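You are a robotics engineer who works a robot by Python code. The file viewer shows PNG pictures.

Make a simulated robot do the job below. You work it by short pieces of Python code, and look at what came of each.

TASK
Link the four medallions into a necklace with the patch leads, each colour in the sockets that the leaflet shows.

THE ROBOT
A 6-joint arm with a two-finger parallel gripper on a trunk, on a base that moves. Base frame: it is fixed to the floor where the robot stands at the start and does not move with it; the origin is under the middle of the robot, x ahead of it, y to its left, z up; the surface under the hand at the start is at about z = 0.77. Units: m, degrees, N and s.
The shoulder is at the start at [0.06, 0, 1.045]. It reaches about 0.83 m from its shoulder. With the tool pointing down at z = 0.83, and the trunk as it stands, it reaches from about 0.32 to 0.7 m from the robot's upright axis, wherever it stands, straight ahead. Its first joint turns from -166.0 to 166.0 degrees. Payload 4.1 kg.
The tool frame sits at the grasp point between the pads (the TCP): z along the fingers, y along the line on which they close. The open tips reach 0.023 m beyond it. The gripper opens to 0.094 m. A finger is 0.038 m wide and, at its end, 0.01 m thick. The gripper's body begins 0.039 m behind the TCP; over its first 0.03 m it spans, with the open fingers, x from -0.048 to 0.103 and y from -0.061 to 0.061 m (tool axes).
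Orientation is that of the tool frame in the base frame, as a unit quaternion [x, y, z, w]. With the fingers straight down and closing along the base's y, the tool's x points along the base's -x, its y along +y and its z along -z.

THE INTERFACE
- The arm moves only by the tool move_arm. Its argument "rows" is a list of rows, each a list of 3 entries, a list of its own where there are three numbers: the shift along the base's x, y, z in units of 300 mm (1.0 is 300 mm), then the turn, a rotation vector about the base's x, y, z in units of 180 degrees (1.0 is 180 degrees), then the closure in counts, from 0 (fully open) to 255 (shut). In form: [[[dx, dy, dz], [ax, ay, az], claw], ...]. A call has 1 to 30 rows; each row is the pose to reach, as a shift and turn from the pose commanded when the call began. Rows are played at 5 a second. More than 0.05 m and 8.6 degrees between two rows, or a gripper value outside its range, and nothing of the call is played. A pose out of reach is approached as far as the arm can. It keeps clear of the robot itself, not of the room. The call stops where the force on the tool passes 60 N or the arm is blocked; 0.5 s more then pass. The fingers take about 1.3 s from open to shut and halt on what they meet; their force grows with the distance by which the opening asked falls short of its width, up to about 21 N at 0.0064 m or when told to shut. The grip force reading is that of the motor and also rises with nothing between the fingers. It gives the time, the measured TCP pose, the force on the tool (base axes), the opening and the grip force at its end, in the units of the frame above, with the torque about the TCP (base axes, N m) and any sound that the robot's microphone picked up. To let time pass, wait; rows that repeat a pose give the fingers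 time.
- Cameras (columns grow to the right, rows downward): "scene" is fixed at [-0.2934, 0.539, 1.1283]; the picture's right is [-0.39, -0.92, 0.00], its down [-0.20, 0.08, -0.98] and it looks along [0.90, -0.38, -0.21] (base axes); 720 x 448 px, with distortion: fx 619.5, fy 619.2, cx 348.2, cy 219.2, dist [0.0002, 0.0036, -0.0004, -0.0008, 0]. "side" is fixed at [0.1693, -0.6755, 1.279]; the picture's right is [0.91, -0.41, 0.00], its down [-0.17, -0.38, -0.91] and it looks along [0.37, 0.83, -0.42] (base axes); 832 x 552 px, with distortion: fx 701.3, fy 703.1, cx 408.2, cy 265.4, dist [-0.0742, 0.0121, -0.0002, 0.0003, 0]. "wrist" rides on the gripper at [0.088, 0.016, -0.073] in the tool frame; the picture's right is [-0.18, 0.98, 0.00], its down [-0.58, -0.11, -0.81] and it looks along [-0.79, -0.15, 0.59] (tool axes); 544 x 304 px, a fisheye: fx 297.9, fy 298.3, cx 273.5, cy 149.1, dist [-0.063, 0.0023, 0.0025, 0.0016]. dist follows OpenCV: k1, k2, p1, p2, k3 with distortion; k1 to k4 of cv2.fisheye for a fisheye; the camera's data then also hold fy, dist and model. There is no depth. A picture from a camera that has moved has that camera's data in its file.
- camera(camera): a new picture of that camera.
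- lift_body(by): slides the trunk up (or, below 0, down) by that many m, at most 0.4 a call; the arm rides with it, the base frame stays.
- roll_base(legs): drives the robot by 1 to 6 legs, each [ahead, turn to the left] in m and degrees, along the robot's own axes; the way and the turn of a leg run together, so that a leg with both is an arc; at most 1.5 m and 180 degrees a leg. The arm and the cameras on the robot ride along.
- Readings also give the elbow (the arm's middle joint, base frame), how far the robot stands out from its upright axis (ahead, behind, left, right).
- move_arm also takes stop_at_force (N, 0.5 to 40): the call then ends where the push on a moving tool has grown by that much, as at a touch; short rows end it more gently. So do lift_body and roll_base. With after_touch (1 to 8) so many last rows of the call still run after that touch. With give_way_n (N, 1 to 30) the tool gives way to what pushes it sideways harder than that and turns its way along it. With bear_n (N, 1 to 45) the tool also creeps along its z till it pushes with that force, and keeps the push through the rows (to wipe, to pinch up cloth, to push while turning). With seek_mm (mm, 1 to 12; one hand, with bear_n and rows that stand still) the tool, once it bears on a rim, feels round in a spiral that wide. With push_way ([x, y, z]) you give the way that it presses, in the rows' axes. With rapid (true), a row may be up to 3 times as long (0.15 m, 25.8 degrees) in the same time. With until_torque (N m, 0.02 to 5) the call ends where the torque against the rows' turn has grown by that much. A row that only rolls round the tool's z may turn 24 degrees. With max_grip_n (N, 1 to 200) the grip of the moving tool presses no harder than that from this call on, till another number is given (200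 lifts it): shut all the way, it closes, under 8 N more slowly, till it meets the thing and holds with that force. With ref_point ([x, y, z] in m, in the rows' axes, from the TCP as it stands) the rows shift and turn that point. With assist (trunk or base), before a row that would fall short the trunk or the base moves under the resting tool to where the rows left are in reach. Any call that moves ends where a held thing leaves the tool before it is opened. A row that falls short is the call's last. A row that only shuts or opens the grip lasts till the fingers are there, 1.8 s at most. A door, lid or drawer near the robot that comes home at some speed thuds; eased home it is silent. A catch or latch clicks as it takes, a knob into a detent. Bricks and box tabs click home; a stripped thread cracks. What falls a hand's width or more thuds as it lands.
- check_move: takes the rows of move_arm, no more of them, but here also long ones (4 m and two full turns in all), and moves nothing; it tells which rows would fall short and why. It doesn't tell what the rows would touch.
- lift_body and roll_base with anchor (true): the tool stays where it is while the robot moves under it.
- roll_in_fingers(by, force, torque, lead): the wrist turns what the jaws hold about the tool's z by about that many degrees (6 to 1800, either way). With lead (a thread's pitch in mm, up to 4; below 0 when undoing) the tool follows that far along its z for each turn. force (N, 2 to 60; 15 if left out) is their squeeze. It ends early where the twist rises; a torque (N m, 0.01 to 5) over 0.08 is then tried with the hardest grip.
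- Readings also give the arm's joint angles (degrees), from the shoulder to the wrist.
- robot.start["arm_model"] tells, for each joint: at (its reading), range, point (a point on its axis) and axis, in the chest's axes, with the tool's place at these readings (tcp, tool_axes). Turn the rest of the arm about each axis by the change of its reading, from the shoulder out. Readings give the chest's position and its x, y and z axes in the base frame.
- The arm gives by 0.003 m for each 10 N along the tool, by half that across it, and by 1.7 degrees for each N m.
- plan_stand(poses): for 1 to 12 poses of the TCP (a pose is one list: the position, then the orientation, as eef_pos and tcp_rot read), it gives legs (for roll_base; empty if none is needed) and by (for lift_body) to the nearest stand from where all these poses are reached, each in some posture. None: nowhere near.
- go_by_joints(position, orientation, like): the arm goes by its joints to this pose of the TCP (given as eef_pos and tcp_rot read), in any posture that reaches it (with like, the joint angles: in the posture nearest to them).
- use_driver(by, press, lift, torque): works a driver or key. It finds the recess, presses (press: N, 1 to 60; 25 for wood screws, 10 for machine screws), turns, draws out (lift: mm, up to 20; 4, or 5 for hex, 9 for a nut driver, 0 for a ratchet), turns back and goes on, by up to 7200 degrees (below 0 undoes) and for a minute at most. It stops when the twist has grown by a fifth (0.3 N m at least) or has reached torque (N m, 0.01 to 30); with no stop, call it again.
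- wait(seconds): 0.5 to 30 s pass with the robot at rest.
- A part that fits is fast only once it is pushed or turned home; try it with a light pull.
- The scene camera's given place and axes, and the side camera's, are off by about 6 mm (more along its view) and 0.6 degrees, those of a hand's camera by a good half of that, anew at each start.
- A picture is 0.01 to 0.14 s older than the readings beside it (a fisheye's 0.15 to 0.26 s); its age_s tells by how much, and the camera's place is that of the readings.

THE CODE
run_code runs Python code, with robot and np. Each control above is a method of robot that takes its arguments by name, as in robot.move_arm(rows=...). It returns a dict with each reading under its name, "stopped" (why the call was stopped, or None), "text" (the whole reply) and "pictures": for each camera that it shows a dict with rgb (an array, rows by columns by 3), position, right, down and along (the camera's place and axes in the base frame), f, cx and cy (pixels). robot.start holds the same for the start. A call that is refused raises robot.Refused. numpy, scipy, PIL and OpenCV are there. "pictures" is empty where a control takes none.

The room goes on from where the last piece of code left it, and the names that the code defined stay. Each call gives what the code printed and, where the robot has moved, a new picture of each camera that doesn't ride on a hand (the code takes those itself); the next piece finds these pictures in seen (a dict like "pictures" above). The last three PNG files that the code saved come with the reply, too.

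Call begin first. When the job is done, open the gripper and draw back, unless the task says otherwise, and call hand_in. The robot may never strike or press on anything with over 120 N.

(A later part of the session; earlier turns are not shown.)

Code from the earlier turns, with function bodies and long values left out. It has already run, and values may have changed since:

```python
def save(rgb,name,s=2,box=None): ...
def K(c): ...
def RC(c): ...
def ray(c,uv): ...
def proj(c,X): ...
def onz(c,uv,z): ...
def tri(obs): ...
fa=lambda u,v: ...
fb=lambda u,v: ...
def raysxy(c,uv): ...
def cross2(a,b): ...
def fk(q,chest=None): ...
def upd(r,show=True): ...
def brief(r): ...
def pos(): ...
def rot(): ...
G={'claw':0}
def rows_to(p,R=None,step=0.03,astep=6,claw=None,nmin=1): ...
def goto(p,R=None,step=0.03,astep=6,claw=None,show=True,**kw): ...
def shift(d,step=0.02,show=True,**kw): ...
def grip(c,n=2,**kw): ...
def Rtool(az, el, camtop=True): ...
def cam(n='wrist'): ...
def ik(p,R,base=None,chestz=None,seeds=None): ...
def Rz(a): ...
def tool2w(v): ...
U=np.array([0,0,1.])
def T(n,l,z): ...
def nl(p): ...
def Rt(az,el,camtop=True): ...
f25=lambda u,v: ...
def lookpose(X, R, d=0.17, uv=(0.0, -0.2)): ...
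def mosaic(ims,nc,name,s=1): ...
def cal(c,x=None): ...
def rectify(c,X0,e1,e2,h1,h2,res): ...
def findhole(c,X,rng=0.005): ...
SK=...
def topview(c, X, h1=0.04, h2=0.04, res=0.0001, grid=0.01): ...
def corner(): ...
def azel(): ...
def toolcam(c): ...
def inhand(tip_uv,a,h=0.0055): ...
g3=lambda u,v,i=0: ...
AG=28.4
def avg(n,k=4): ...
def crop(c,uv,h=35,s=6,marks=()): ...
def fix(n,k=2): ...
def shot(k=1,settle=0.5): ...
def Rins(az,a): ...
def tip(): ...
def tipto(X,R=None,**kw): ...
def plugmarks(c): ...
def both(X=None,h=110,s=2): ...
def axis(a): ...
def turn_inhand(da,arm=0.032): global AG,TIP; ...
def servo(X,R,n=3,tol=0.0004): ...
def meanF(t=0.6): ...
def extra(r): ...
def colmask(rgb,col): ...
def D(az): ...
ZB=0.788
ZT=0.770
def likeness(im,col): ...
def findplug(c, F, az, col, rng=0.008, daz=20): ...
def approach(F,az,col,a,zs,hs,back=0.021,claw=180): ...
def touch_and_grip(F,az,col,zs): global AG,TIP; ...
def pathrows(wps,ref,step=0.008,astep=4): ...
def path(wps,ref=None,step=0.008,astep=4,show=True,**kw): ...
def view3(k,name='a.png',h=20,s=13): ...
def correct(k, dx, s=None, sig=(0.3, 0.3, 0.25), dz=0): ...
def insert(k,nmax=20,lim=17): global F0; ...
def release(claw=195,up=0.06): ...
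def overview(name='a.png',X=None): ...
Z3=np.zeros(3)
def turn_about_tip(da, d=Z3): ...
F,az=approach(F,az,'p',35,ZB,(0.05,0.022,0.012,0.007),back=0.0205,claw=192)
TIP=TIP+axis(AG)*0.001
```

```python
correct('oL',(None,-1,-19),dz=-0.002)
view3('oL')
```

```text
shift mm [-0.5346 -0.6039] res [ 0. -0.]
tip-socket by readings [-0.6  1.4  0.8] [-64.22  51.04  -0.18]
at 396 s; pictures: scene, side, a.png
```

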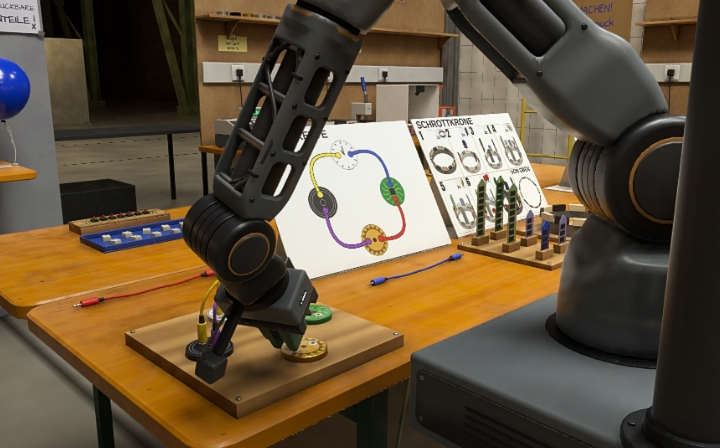

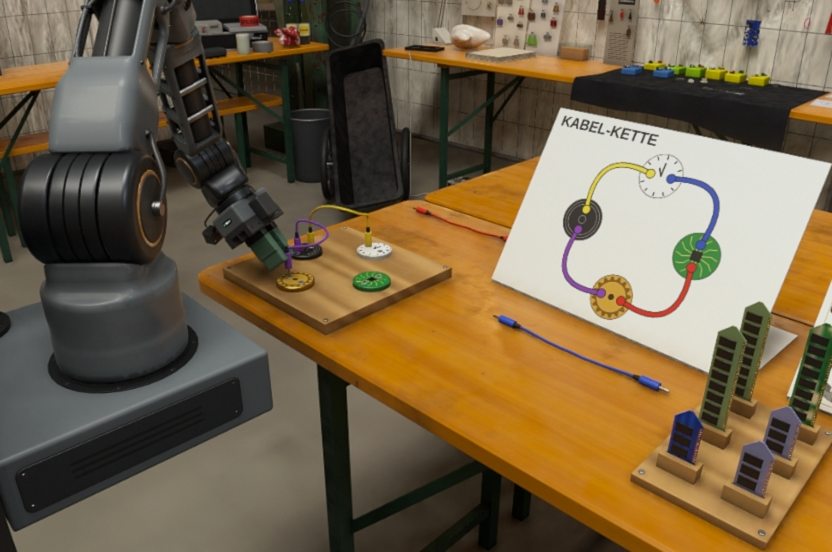

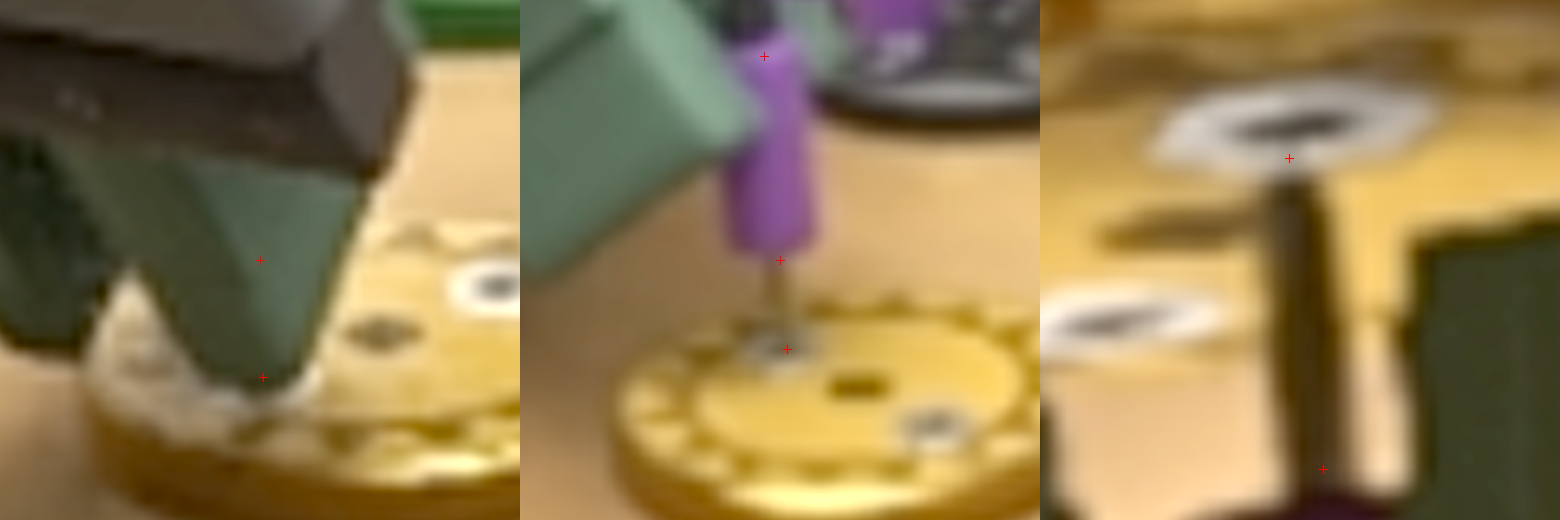

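```python
ok=insert('oL');print(ok)
view3('oL')
if ok:
    release(up=0.09);overview('c.png')
```

```text
0 cmd 1.4 z 1.2 [ 0.1  0.2 -0.1] []
1 cmd 0.1 z 0.6 [1.  0.8 1.2] []
2 cmd -1.2 z 0.3 [0.3 0.8 2.6] []
3 cmd -2.5 z -2.5 [0.6 1.5 1.3] []
4 cmd -3.8 z -2.2 [0.7 3.  2.6] []
5 cmd -5.1 z -5.7 [0.7 2.5 3.2] []
6 cmd -6.4 z -6.2 [0.7 3.2 2.6] []
7 cmd -7.7 z -6.6 [-1.   2.2  5.6] []
8 cmd -9.0 z -7.2 [-0.9  1.9  7.7] []
9 cmd -10.3 z -7.4 [-1.5  1.2  9. ] []
10 cmd -11.6 z -8.7 [-1.4  1.1 11.1] []
11 cmd -12.9 z -8.9 [-1.4  0.8 11.5] []
12 cmd -14.2 z -8.2 [ 0.1 -0.6 13.9] []
13 cmd -15.5 z -11.5 [-1.3  0.1 10.6] ['heard: snap']
True
tip-socket by readings [ -1.8   0.9 -12.5] [-64.3   50.62  -0.18]
[ 0.6 -0.6  6.4] [] [ 0.2 -0.2  6.4] [] [-1.1  0.7  3.5] [] [-0.2  0.2 -1.2] [] t 419.1 pos [0.3867, 0.3413, 0.8227] F [0.4, 0.0, 0.4] T [-0.03, 0.0, 0.0] w 0.0219 gf 0.0 q [-47.6, 40.3, 0.0, 115.5, -48.0, 51.9, 150.9] stop None
   > mean force: [0.12, 0.19, -0.5]
   > joints allow a turn about the tool's z of: [20.0, -320.0]
t 422.4 pos [0.3723, 0.3554, 0.9341] F [0.3, -0.4, 0.0] T [0.01, -0.01, -0.02] w 0.0219 gf 0.0 q [-50.1, 24.6, 0.0, 115.4, -39.6, 64.3, 139.1] stop None
   > joints allow a turn about the tool's z of: [30.0, -310.0]
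at 422 s; pictures: scene, side, a.png, c.png
```

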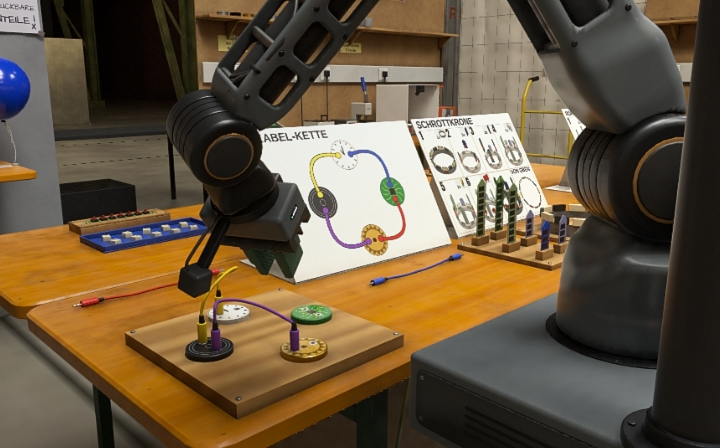

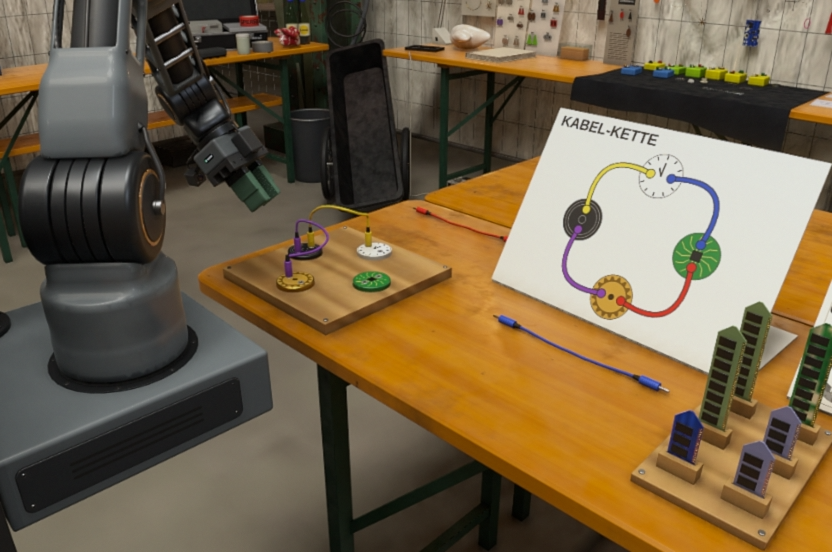

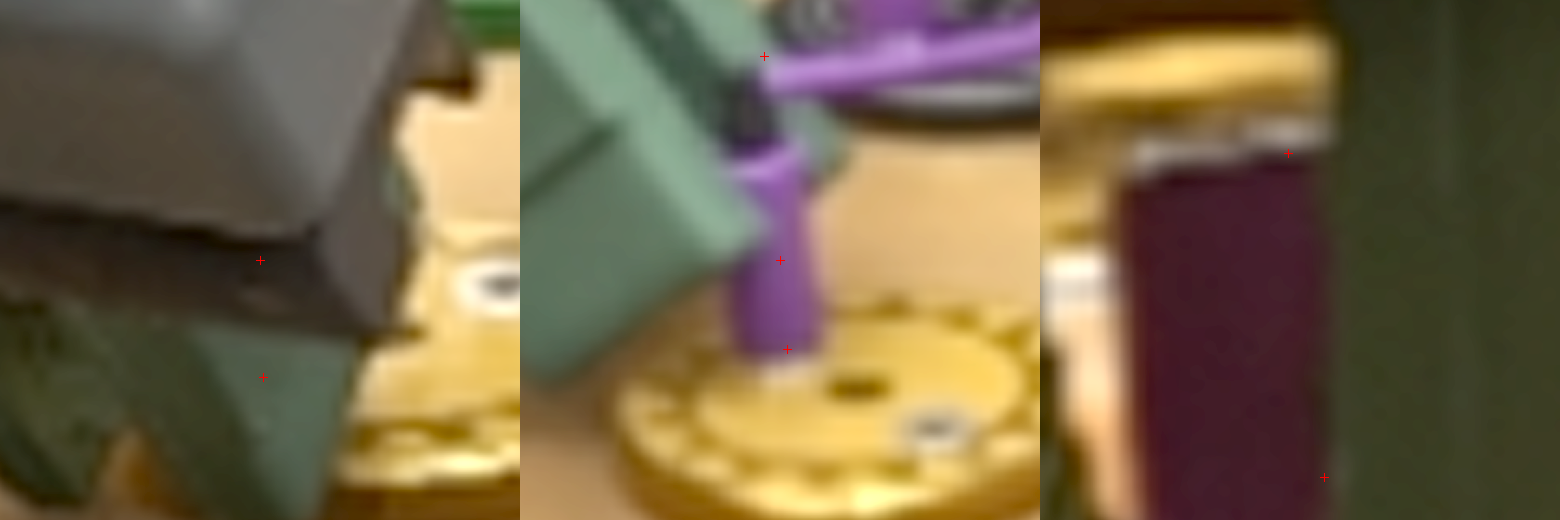

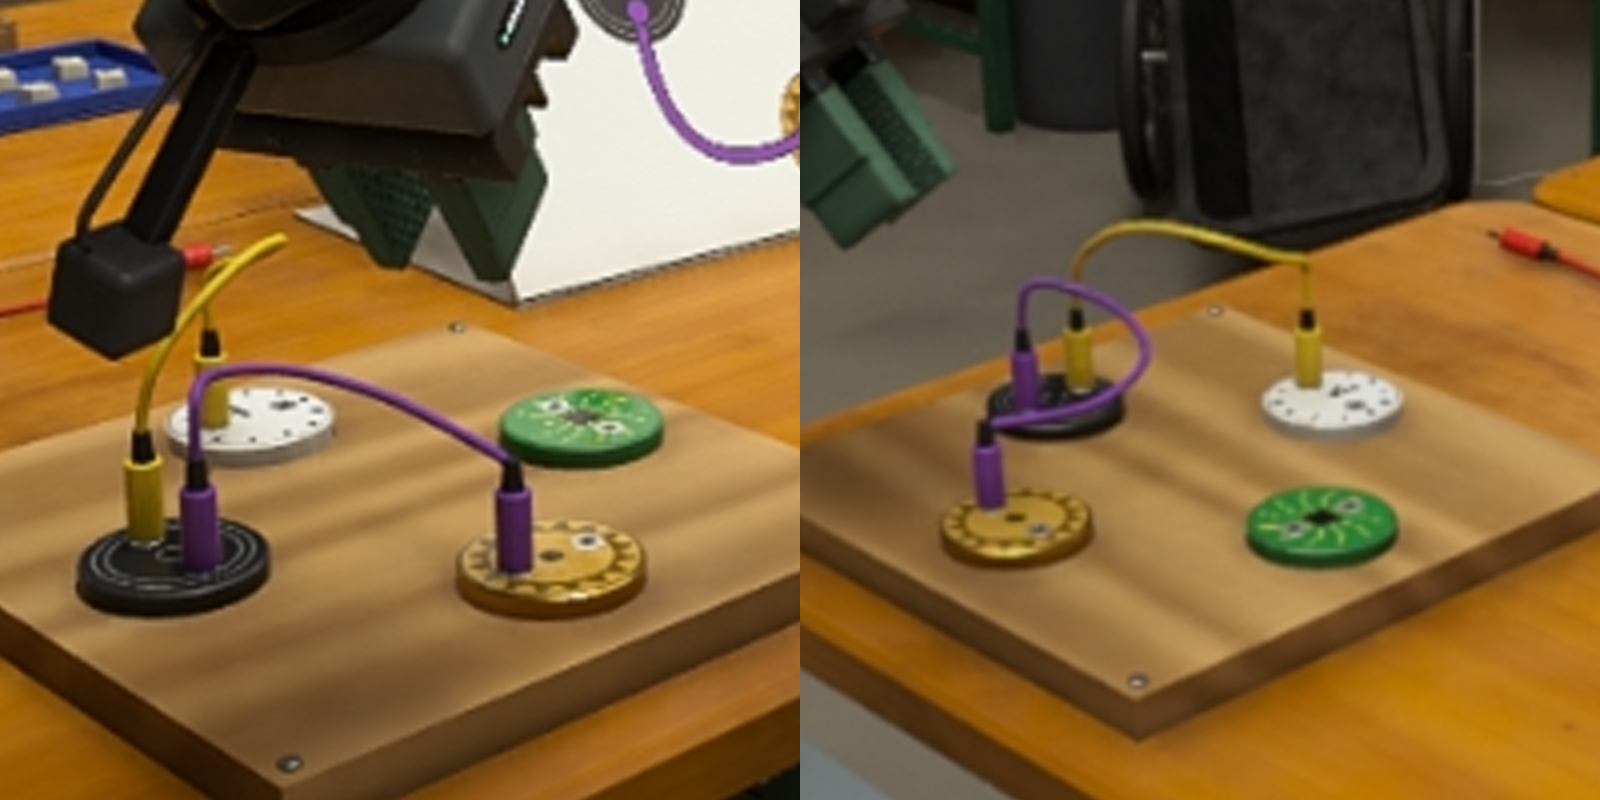

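```python
G['claw']=0
for azz in (135,150,165,175):
    R=Rins(azz,33);print(azz,ik(SK['gF']-R@TIP,R))
F=T(0.650,-0.130,ZT+0.0055);az=88
Rp=Rt(az,31)
r=path([(T(0.50,0.12,0.98),Rt(-70,95,False)),(T(0.60,-0.08,0.97),Rt(-90,105,False)),(T(0.645,-0.165,0.91),Rp)],Z3,step=0.02,astep=6)
w=shot(2);F,az,im=findplug(w,F,az,'b',rng=0.018)
save(w['rgb'],'b.png',2);save(im,'a.png',1)
```

```text
135 [array([   0.4,   50.5,    0. ,   87.1,   23.9,   69.2, -149.9]), array([   0.5,   50.5,    0. ,   87.1, -156.1,  -69.2,   30.1])]
150 [array([  -2.2,   53.3,    0. ,   81.5,   17.3,   74.8, -157.3]), array([  -2.1,   53.3,    0. ,   81.5, -162.8,  -74.8,   22.7])]
165 [array([  -5. ,   55.3,    0. ,   77.3,   10.7,   79. , -165.4])]
175 [array([  -7.1,   56.2,    0. ,   75.5,    6.4,   80.8, -171.2])]
t 428.5 pos [0.6626, 0.0611, 0.9113] F [-0.1, 0.1, 1.4] T [-0.04, -0.02, -0.01] w 0.0935 gf 0.1 q [32.8, 58.1, 0.0, 68.3, 47.2, 93.1, 43.5] stop None
   > joints allow a turn about the tool's z of: [120.0, -210.0]
plug front [ 0.6546 -0.1266  0.7755] az 91.0 score 0.91
at 429 s; pictures: scene, side, b.png, a.png
```

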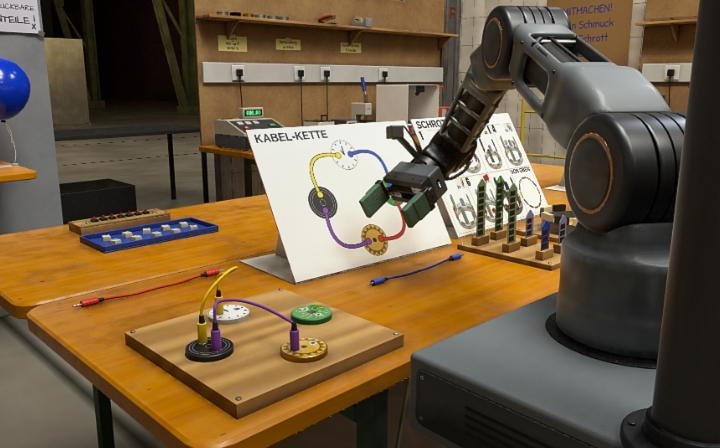

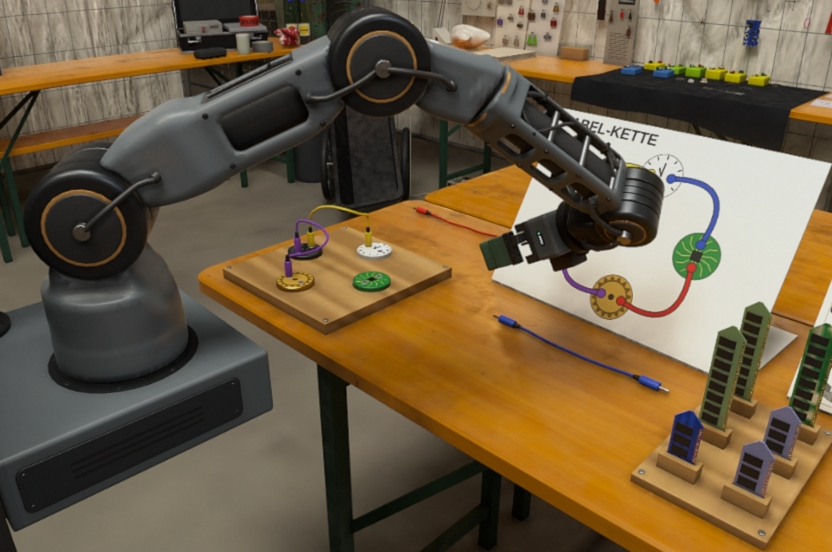

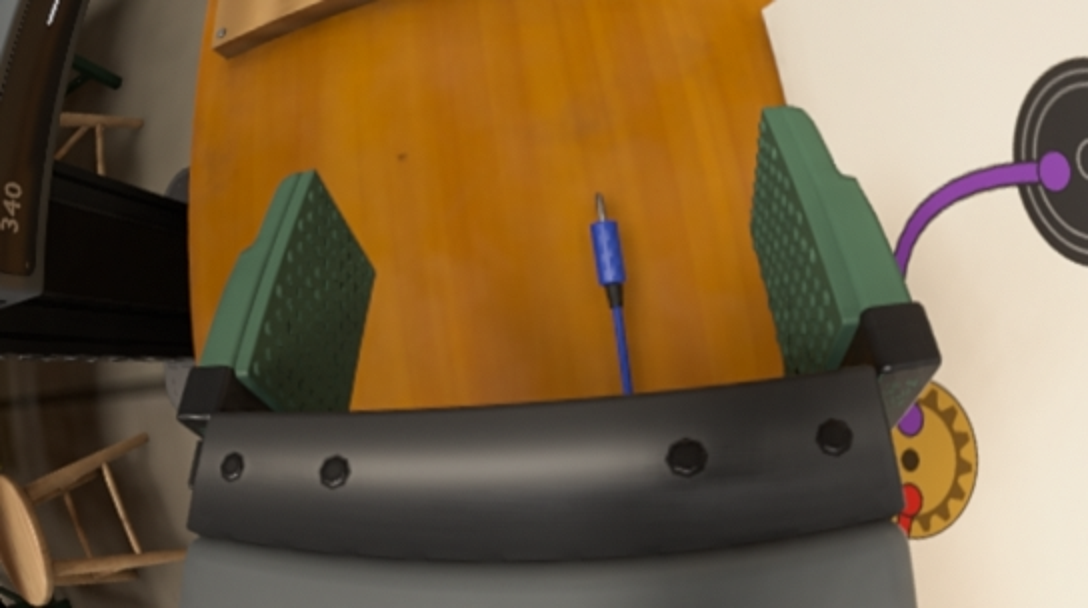

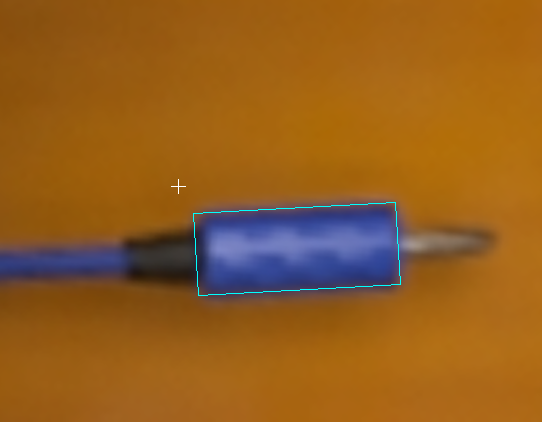

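```python
F,az=approach(F,az,'b',29,ZT,(0.05,0.022,0.010),back=0.0205,claw=180)
print(touch_and_grip(F,az,'b',ZT))
```

```text
plug front [ 0.6548 -0.1248  0.7755] az 91.0 score 0.93
  corner behind front 22.0, lateral -0.1, height 52.5 [90.82 29.05 -0.08]
plug front [ 0.654  -0.1256  0.7755] az 91.0 score 0.95
  corner behind front 21.0, lateral 0.3, height 21.5 [91.49 29.05 -0.17]
plug front [ 0.6544 -0.1248  0.7755] az 91.0 score 0.95
  corner behind front 20.7, lateral -0.0, height 9.4 [91.   29.07 -0.19]
touch corner h -0.7
plug front [ 0.6546 -0.1242  0.7755] az 91.0 score 0.95
  corner behind front 20.4, lateral -0.5 [90.96 29.03 -0.13]
t 441.1 pos [0.6687, 0.071, 0.7972] F [0.1, -0.2, -0.1] T [0.02, -0.02, -0.04] w 0.0108 gf 20.4 q [31.4, 75.8, 0.0, 55.8, 47.4, 91.8, 39.2] stop None
   > mean force: [0.19, 0.21, 0.38]
   > joints allow a turn about the tool's z of: [130.0, -210.0]
TIP [0.0015 0.     0.0486] 29.03 width 0.0108
True
at 443 s; pictures: scene, side, a.png
```

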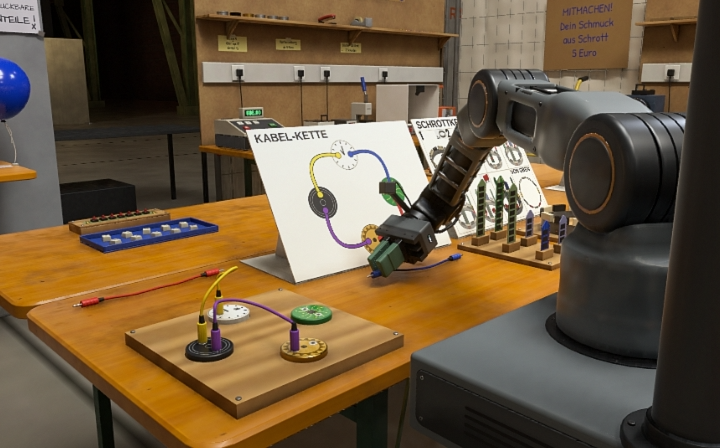

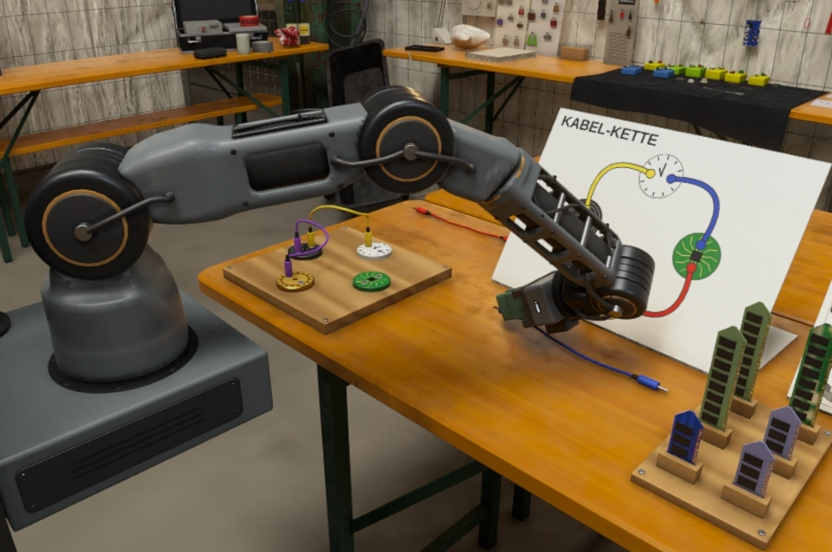

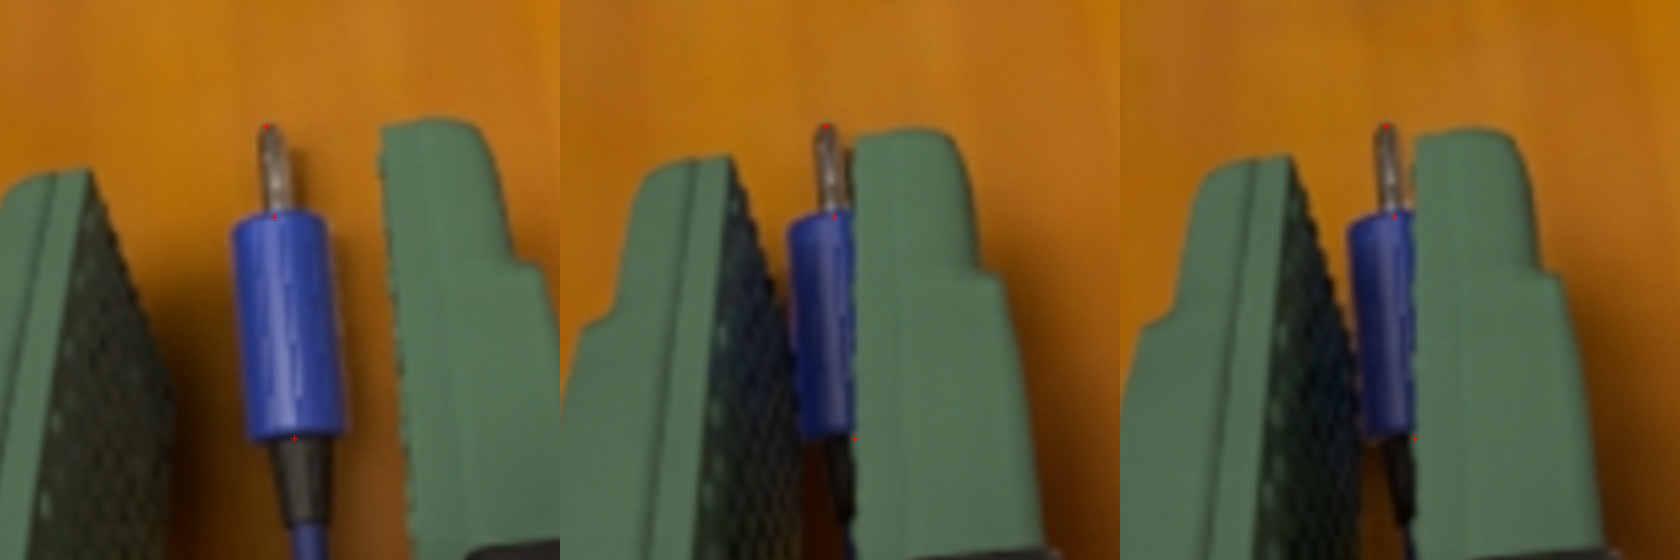

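```python
r=path([(T(0.64,-0.14,0.88),Rt(91,35)),(T(0.60,-0.17,0.96),Rt(91,55)),(T(0.57,-0.14,1.0),Rt(91,90))],step=0.012,astep=3)
if r is not None:
    r=path([(pos(),Rt(a_,90,False)) for a_ in (-20,50,120,140)],Z3,astep=4)
if r is not None:
    r=path([(T(0.63,-0.115,0.95),Rins(140,AG))],step=0.008,astep=3)
    upd(robot.wait(seconds=5),False)
overview('a.png',T(0.6,-0.07,0.88))
```

```text
t 449.2 pos [0.5833, 0.0585, 1.0498] F [0.0, -0.3, 0.7] T [0.01, 0.0, -0.01] w 0.0108 gf 21.6 q [18.3, 14.3, 0.0, 99.9, 0.1, 65.5, 70.0] stop None
   > joints allow a turn about the tool's z of: [100.0, -240.0]
t 461.9 pos [0.583, 0.0589, 1.0495] F [0.2, 0.0, -0.1] T [0.0, -0.03, 0.0] w 0.0108 gf 21.0 q [18.3, 14.3, 0.0, 100.1, 0.1, 65.4, -158.6] stop None
   > joints allow a turn about the tool's z of: [330.0, -10.0]
t 464.6 pos [0.6536, 0.0941, 0.9931] F [-0.2, 0.6, 0.5] T [0.0, 0.01, -0.01] w 0.0108 gf 20.4 q [17.9, 47.8, 0.0, 60.8, 10.4, 98.6, -159.3] stop None
   > joints allow a turn about the tool's z of: [330.0, -10.0]
at 470 s; pictures: scene, side, a.png
```

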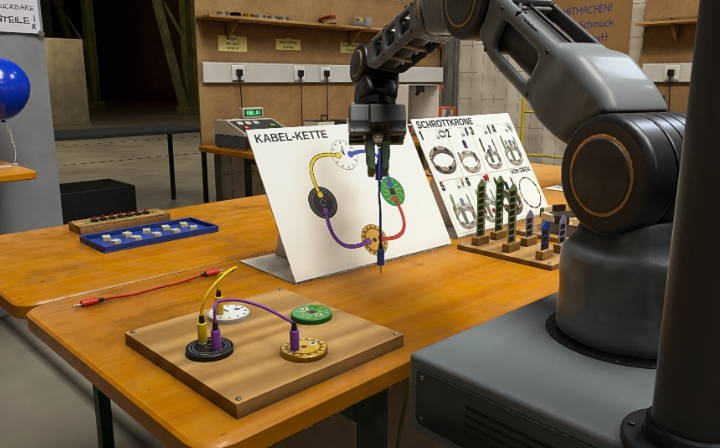

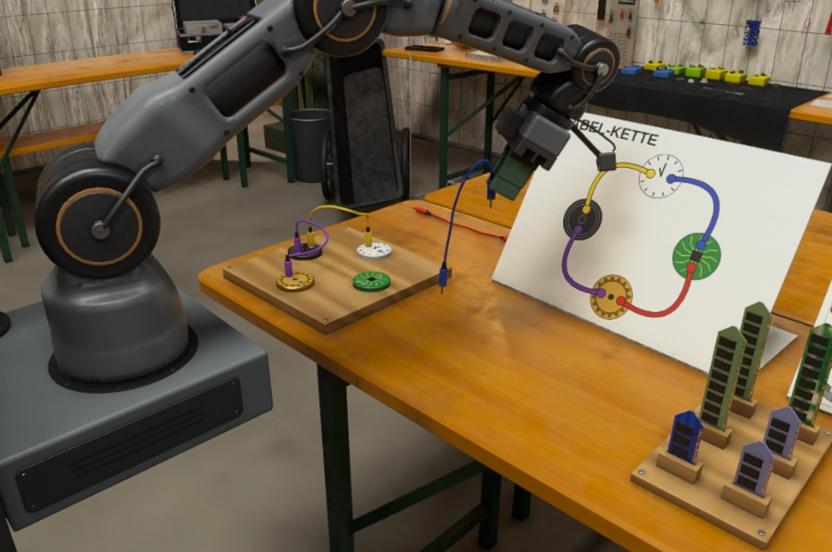

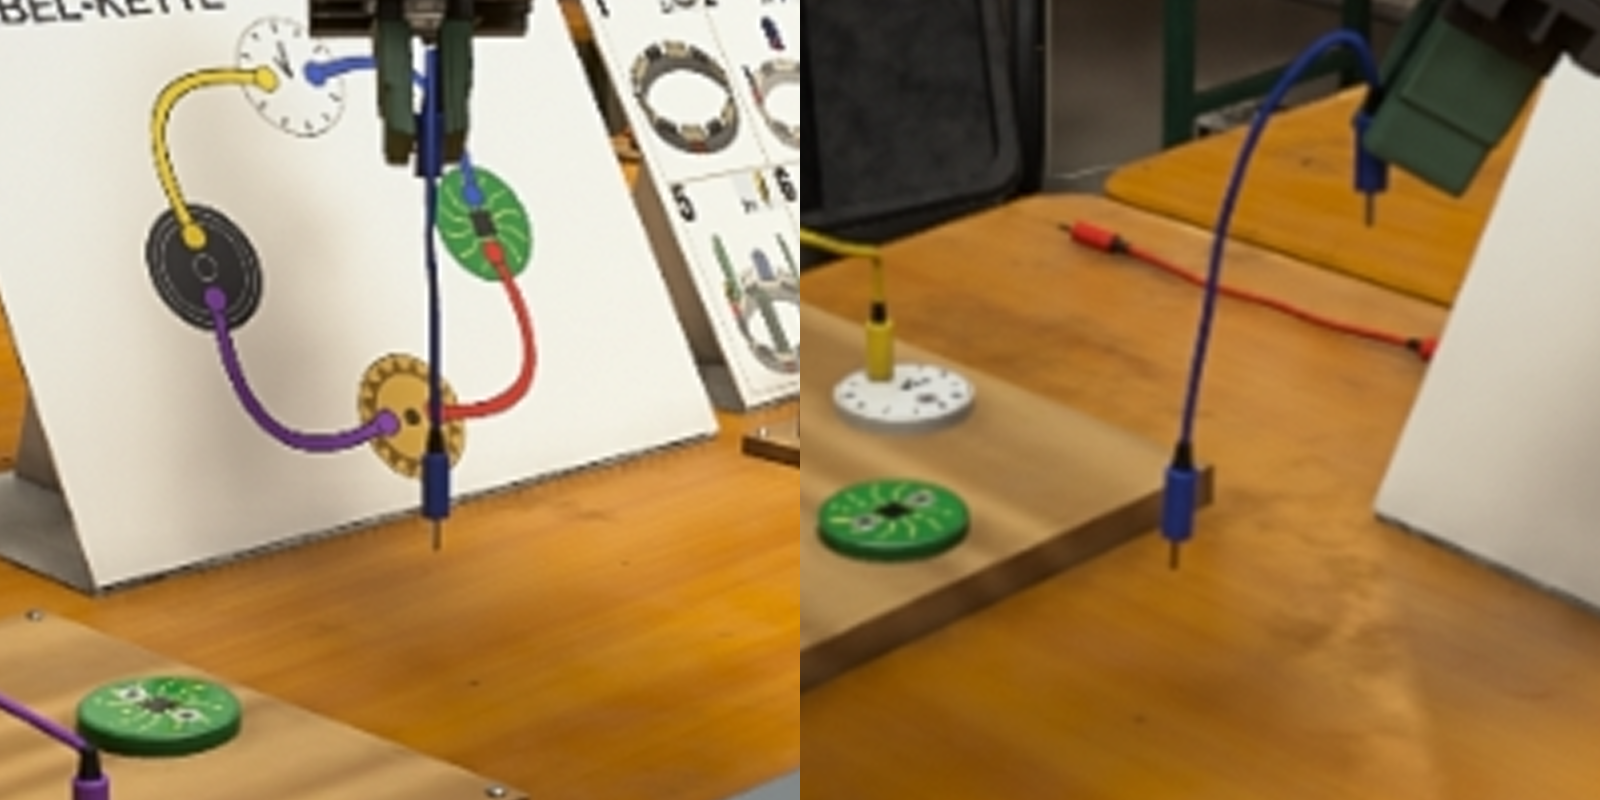

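```python
ims=[]
for q,a_ in [((0.632,-0.115,0.895),140),((0.585,-0.08,0.875),140),((0.545,-0.05,0.85),140),((0.55,-0.01,0.835),145)]:
    path([(T(*q),Rins(a_,AG))],step=0.005,show=False);ims+=both(T(0.55,-0.04,0.83),100,2)
mosaic(ims[0::2]+ims[1::2],4,'b.png')
```

```text
at 480 s; pictures: scene, side, b.png
```

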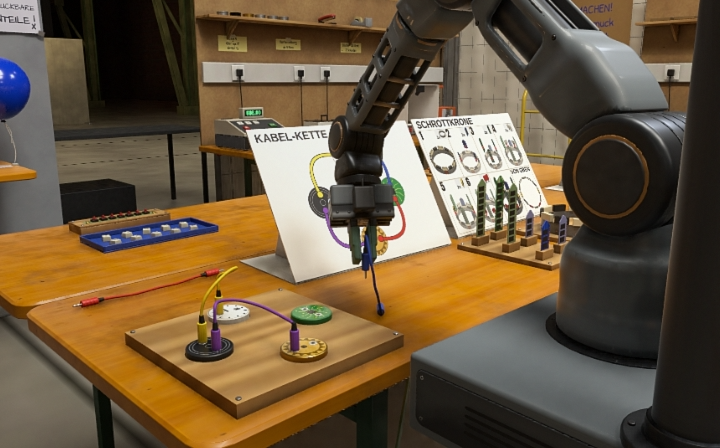

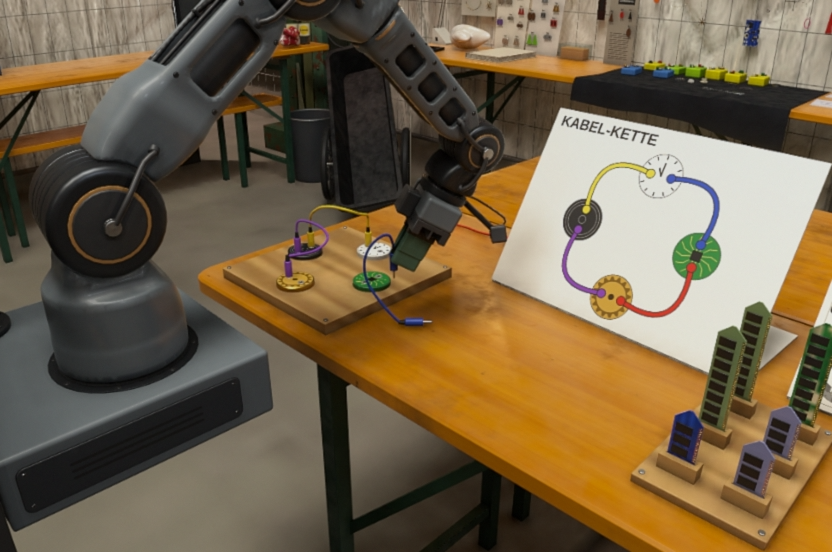

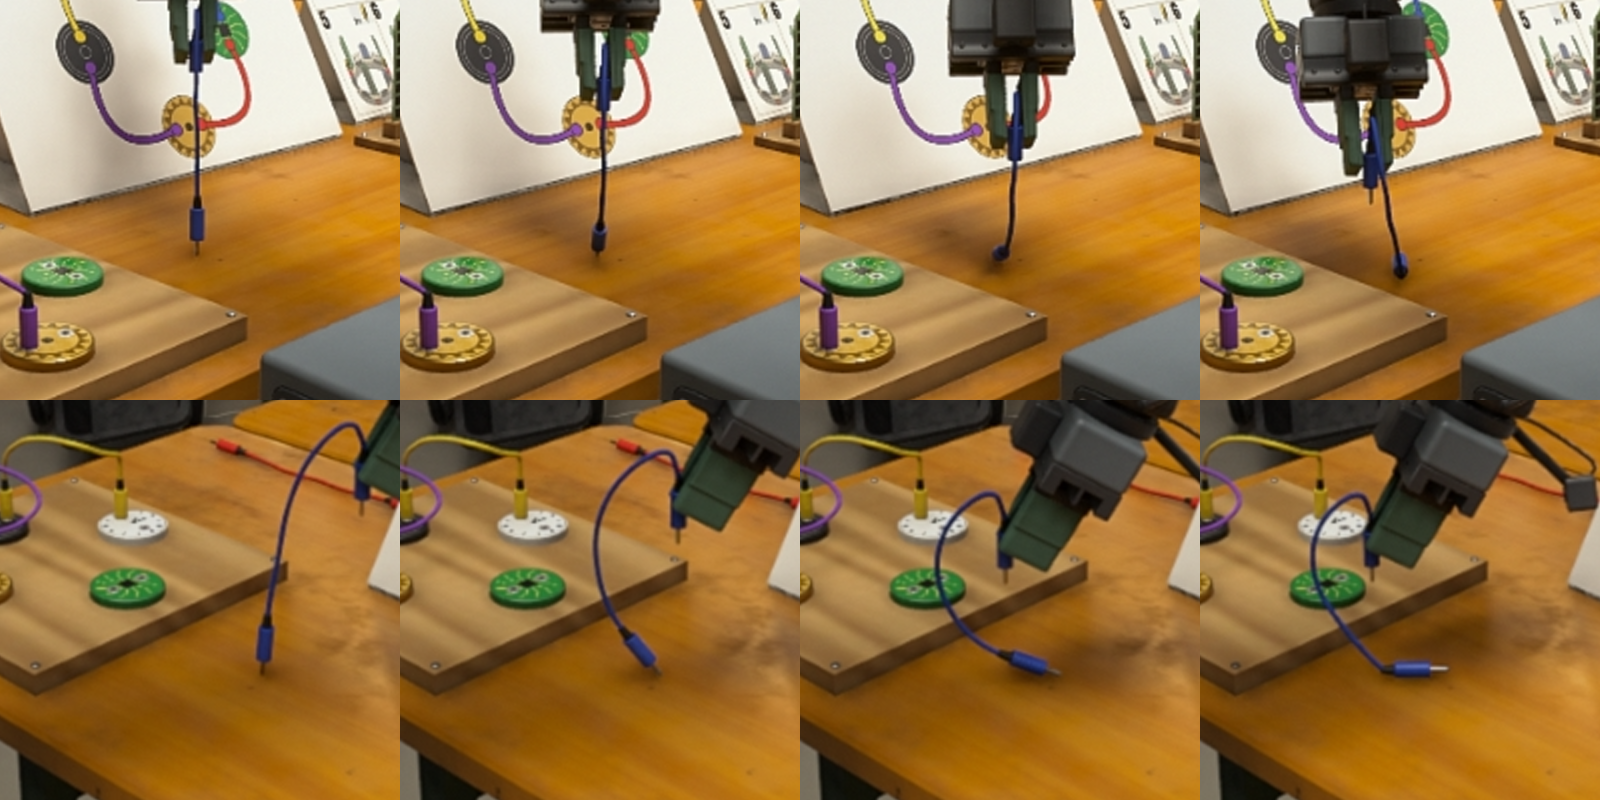

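```python
turn_inhand(2.0)
r=path([(T(0.575,0.04,0.828),Rins(160,AG)),(SK['gF']+U*0.02,Rins(167,AG))],step=0.005,astep=3,stop_at_force=4)
w=shot()
path([(SK['gF']+U*0.009,Rins(167,AG))],step=0.004,stop_at_force=4,show=False);w=shot()
path([(SK['gF']+U*0.003,Rins(167,AG))],step=0.003,stop_at_force=3,show=False)
view3('gF')
overview('c.png',T(0.57,0.03,0.82))
```

```text
t 488.3 pos [0.5566, 0.27, 0.8581] F [-0.5, -0.9, -0.5] T [0.03, -0.01, -0.01] w 0.0107 gf 20.6 q [-5.6, 52.3, 0.0, 78.1, 9.3, 79.6, -166.2] stop None
   > joints allow a turn about the tool's z of: [330.0, 0.0]
tip-socket by readings [-0.5  0.4  2.5] [167.35  58.82   0.09]
at 492 s; pictures: scene, side, a.png, c.png
```

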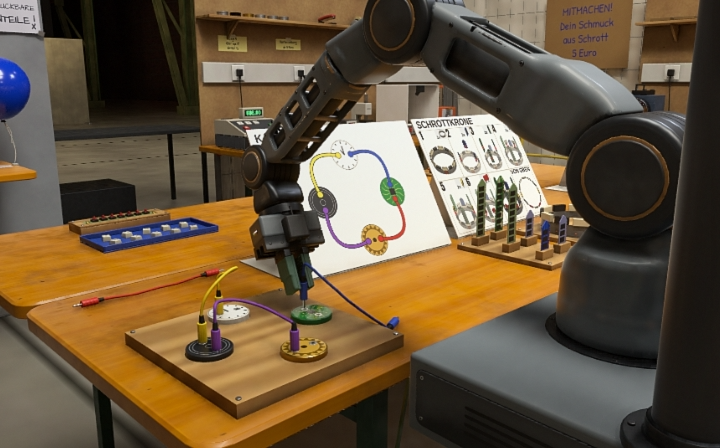

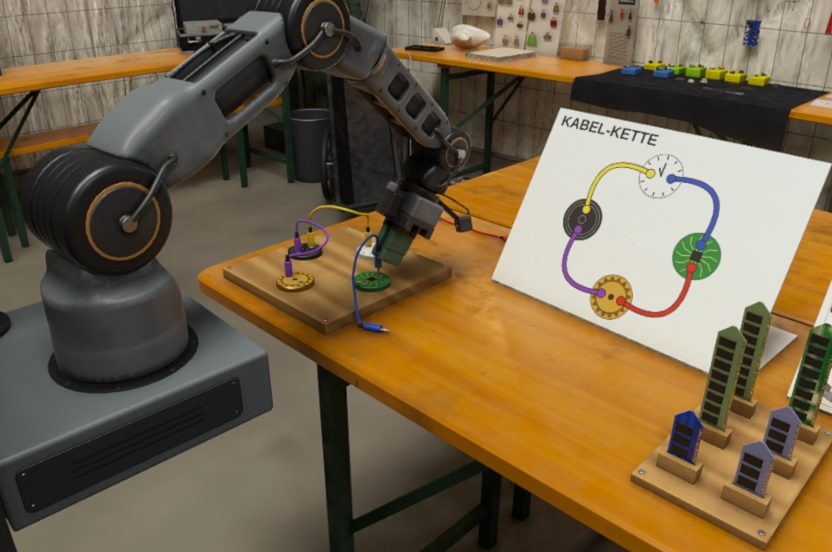

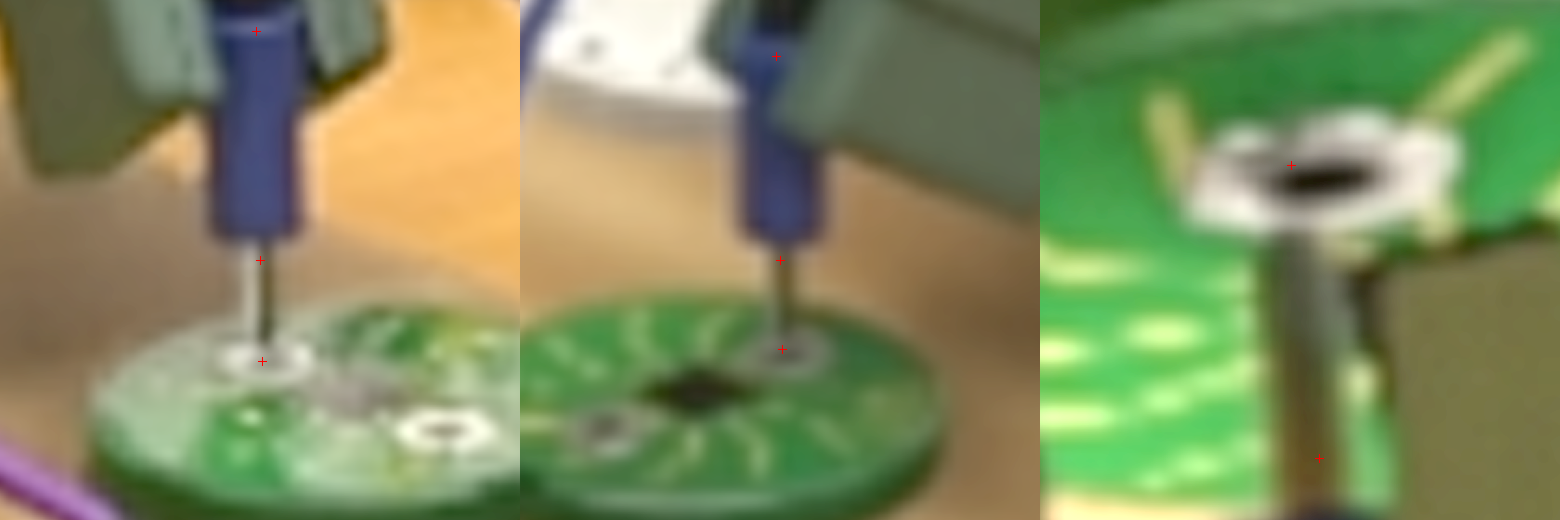

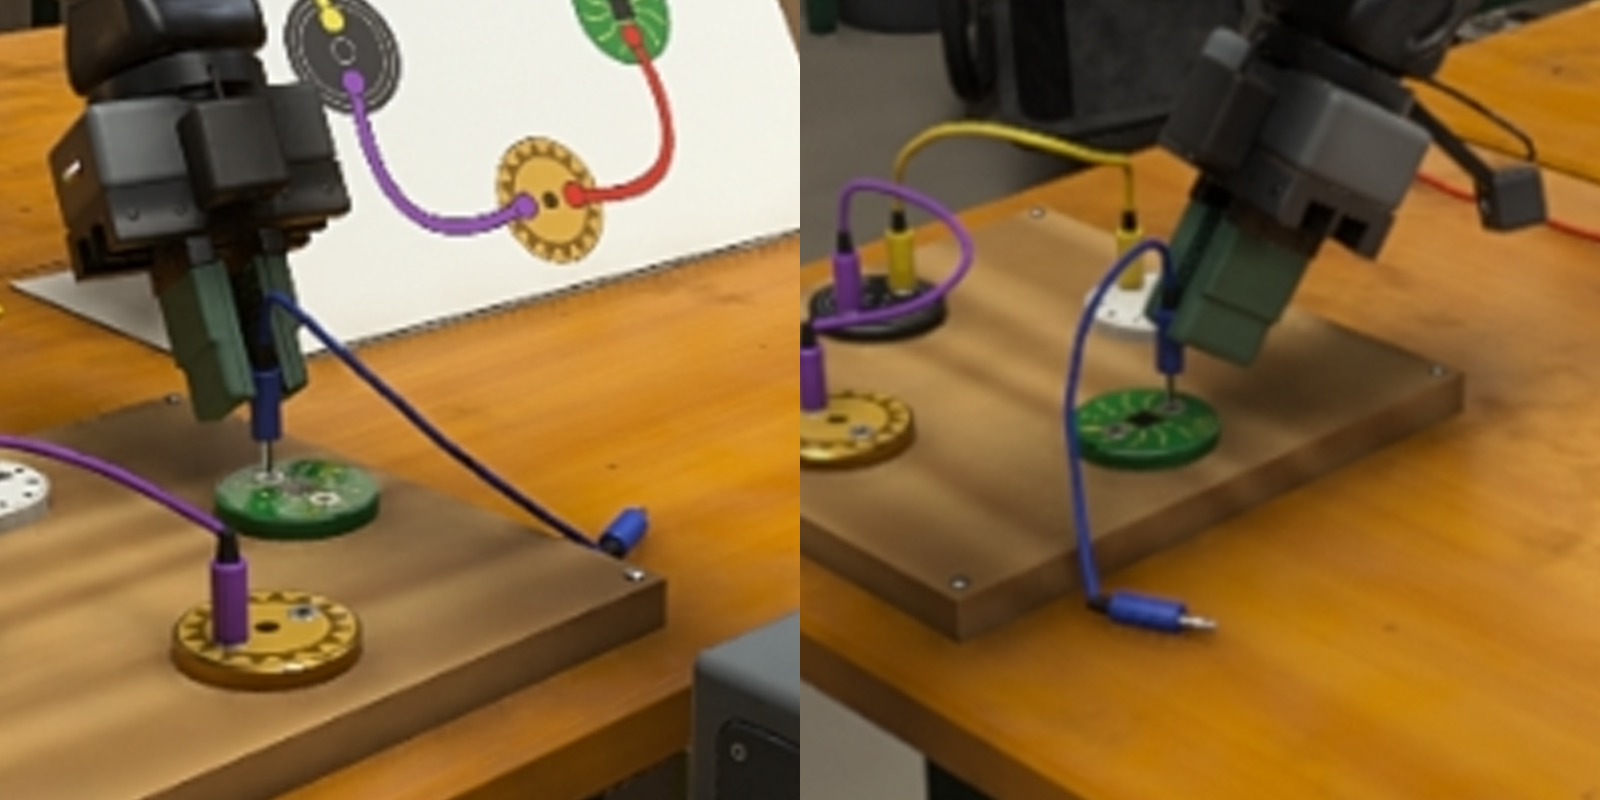

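```python
correct('gF',(7,3,32),dz=-0.0005)
view3('gF')
```

```text
shift mm [-0.3308 -1.1283] res [ 0.6992  0.254  -0.2079]
tip-socket by readings [-0.7 -1.8  2.9] [167.4   58.94   0.08]
at 493 s; pictures: scene, side, a.png
```

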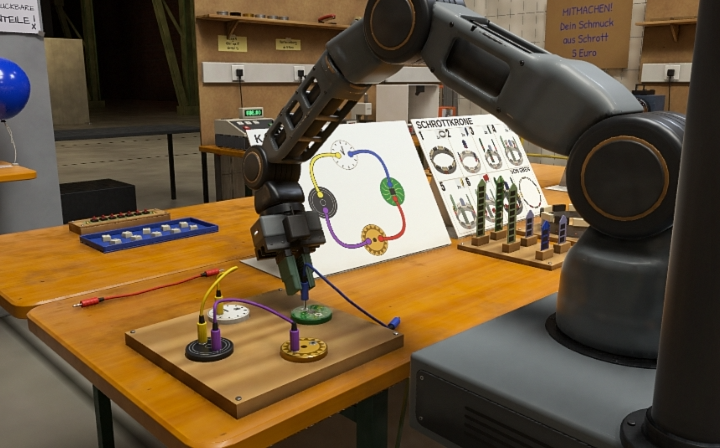

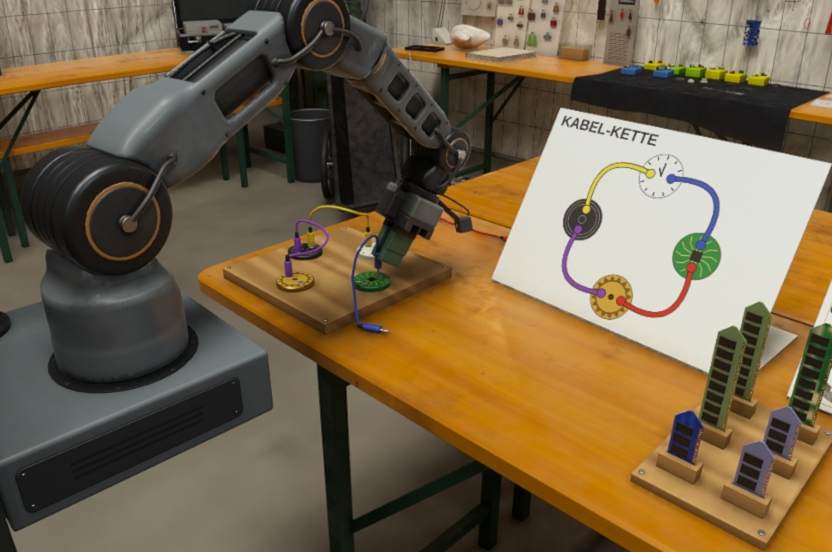

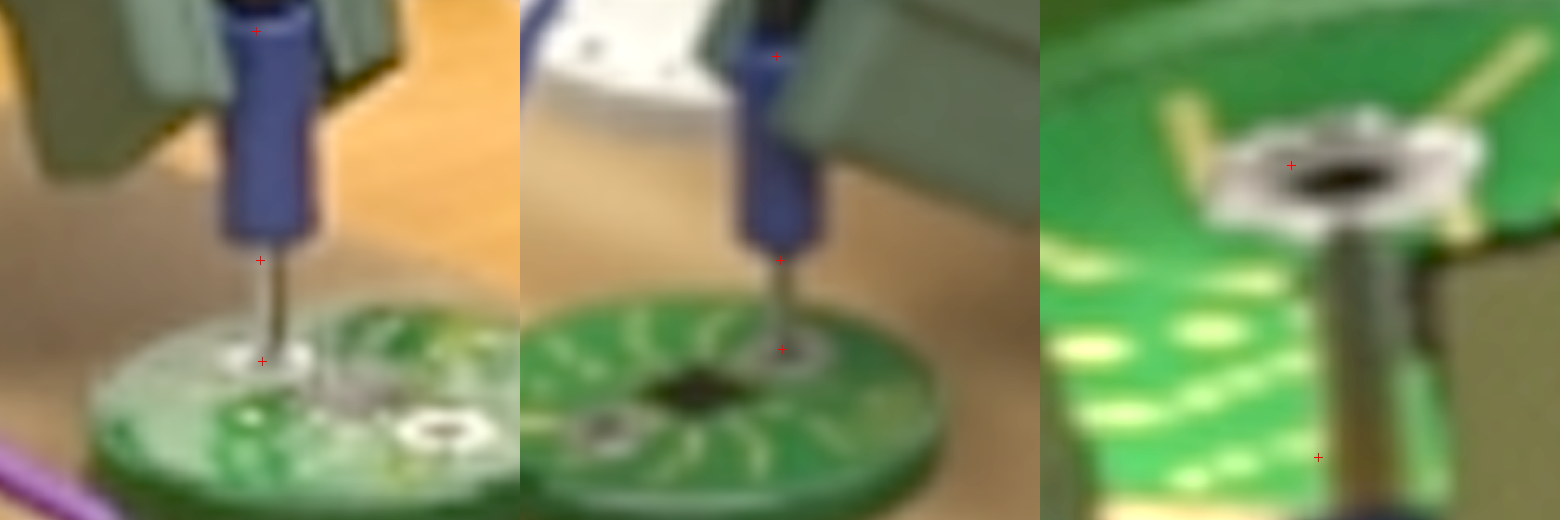

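```python
correct('gF',(-4,4,-6))
ok=insert('gF');print(ok)
view3('gF')
if ok:
    release(up=0.09);overview('c.png',T(0.57,0.03,0.82))
```

```text
shift mm [ 0.6641 -0.004 ] res [ 0.1022  0.0353 -0.0304]
0 cmd 1.4 z 1.6 [-0.2  0.   0.1] []
1 cmd 0.1 z 1.0 [ 0.1 -0.1  0.1] []
2 cmd -1.2 z -1.2 [-0.6 -0.2  0.2] []
3 cmd -2.5 z -0.8 [0.8 1.2 1.2] []
4 cmd -3.8 z -2.4 [-0.   0.5  2.8] []
5 cmd -5.1 z -3.2 [-1.1  1.4  3.9] []
6 cmd -6.4 z -4.7 [-0.4  0.7  2.9] []
7 cmd -7.7 z -6.4 [0.1 0.5 3.7] []
8 cmd -9.0 z -7.0 [0.  0.2 5.3] []
9 cmd -10.3 z -7.3 [-0.5  0.5  7.9] []
10 cmd -11.6 z -7.4 [-0.1  0.1  8.6] []
11 cmd -12.9 z -8.0 [-0.6  0.4 10.9] []
12 cmd -14.2 z -8.6 [-0.9  0.5 12.4] []
13 cmd -15.5 z -12.7 [-0.7  0.1  9.7] ['heard: snap']
True
tip-socket by readings [  0.1  -1.9 -11.4] [167.06  58.51  -0.07]
[-0.1  0.2  6. ] [] [ 0.  -0.3  3.7] [] [ 0.1 -0.2  0.7] [] t 515.3 pos [0.5565, 0.2689, 0.8254] F [0.9, -0.1, -0.3] T [0.01, 0.0, 0.03] w 0.0217 gf 0.1 q [-5.4, 56.0, 0.0, 77.5, 9.5, 76.5, -166.5] stop None
   > mean force: [0.04, -0.22, 0.11]
   > joints allow a turn about the tool's z of: [330.0, 0.0]
t 518.6 pos [0.5724, 0.2721, 0.9418] F [0.4, -0.8, -0.1] T [0.0, -0.03, 0.0] w 0.0217 gf 0.0 q [-5.0, 46.7, 0.0, 72.5, 9.0, 90.7, -164.6] stop None
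   > joints allow a turn about the tool's z of: [330.0, 0.0]
at 519 s; pictures: scene, side, a.png, c.png
```

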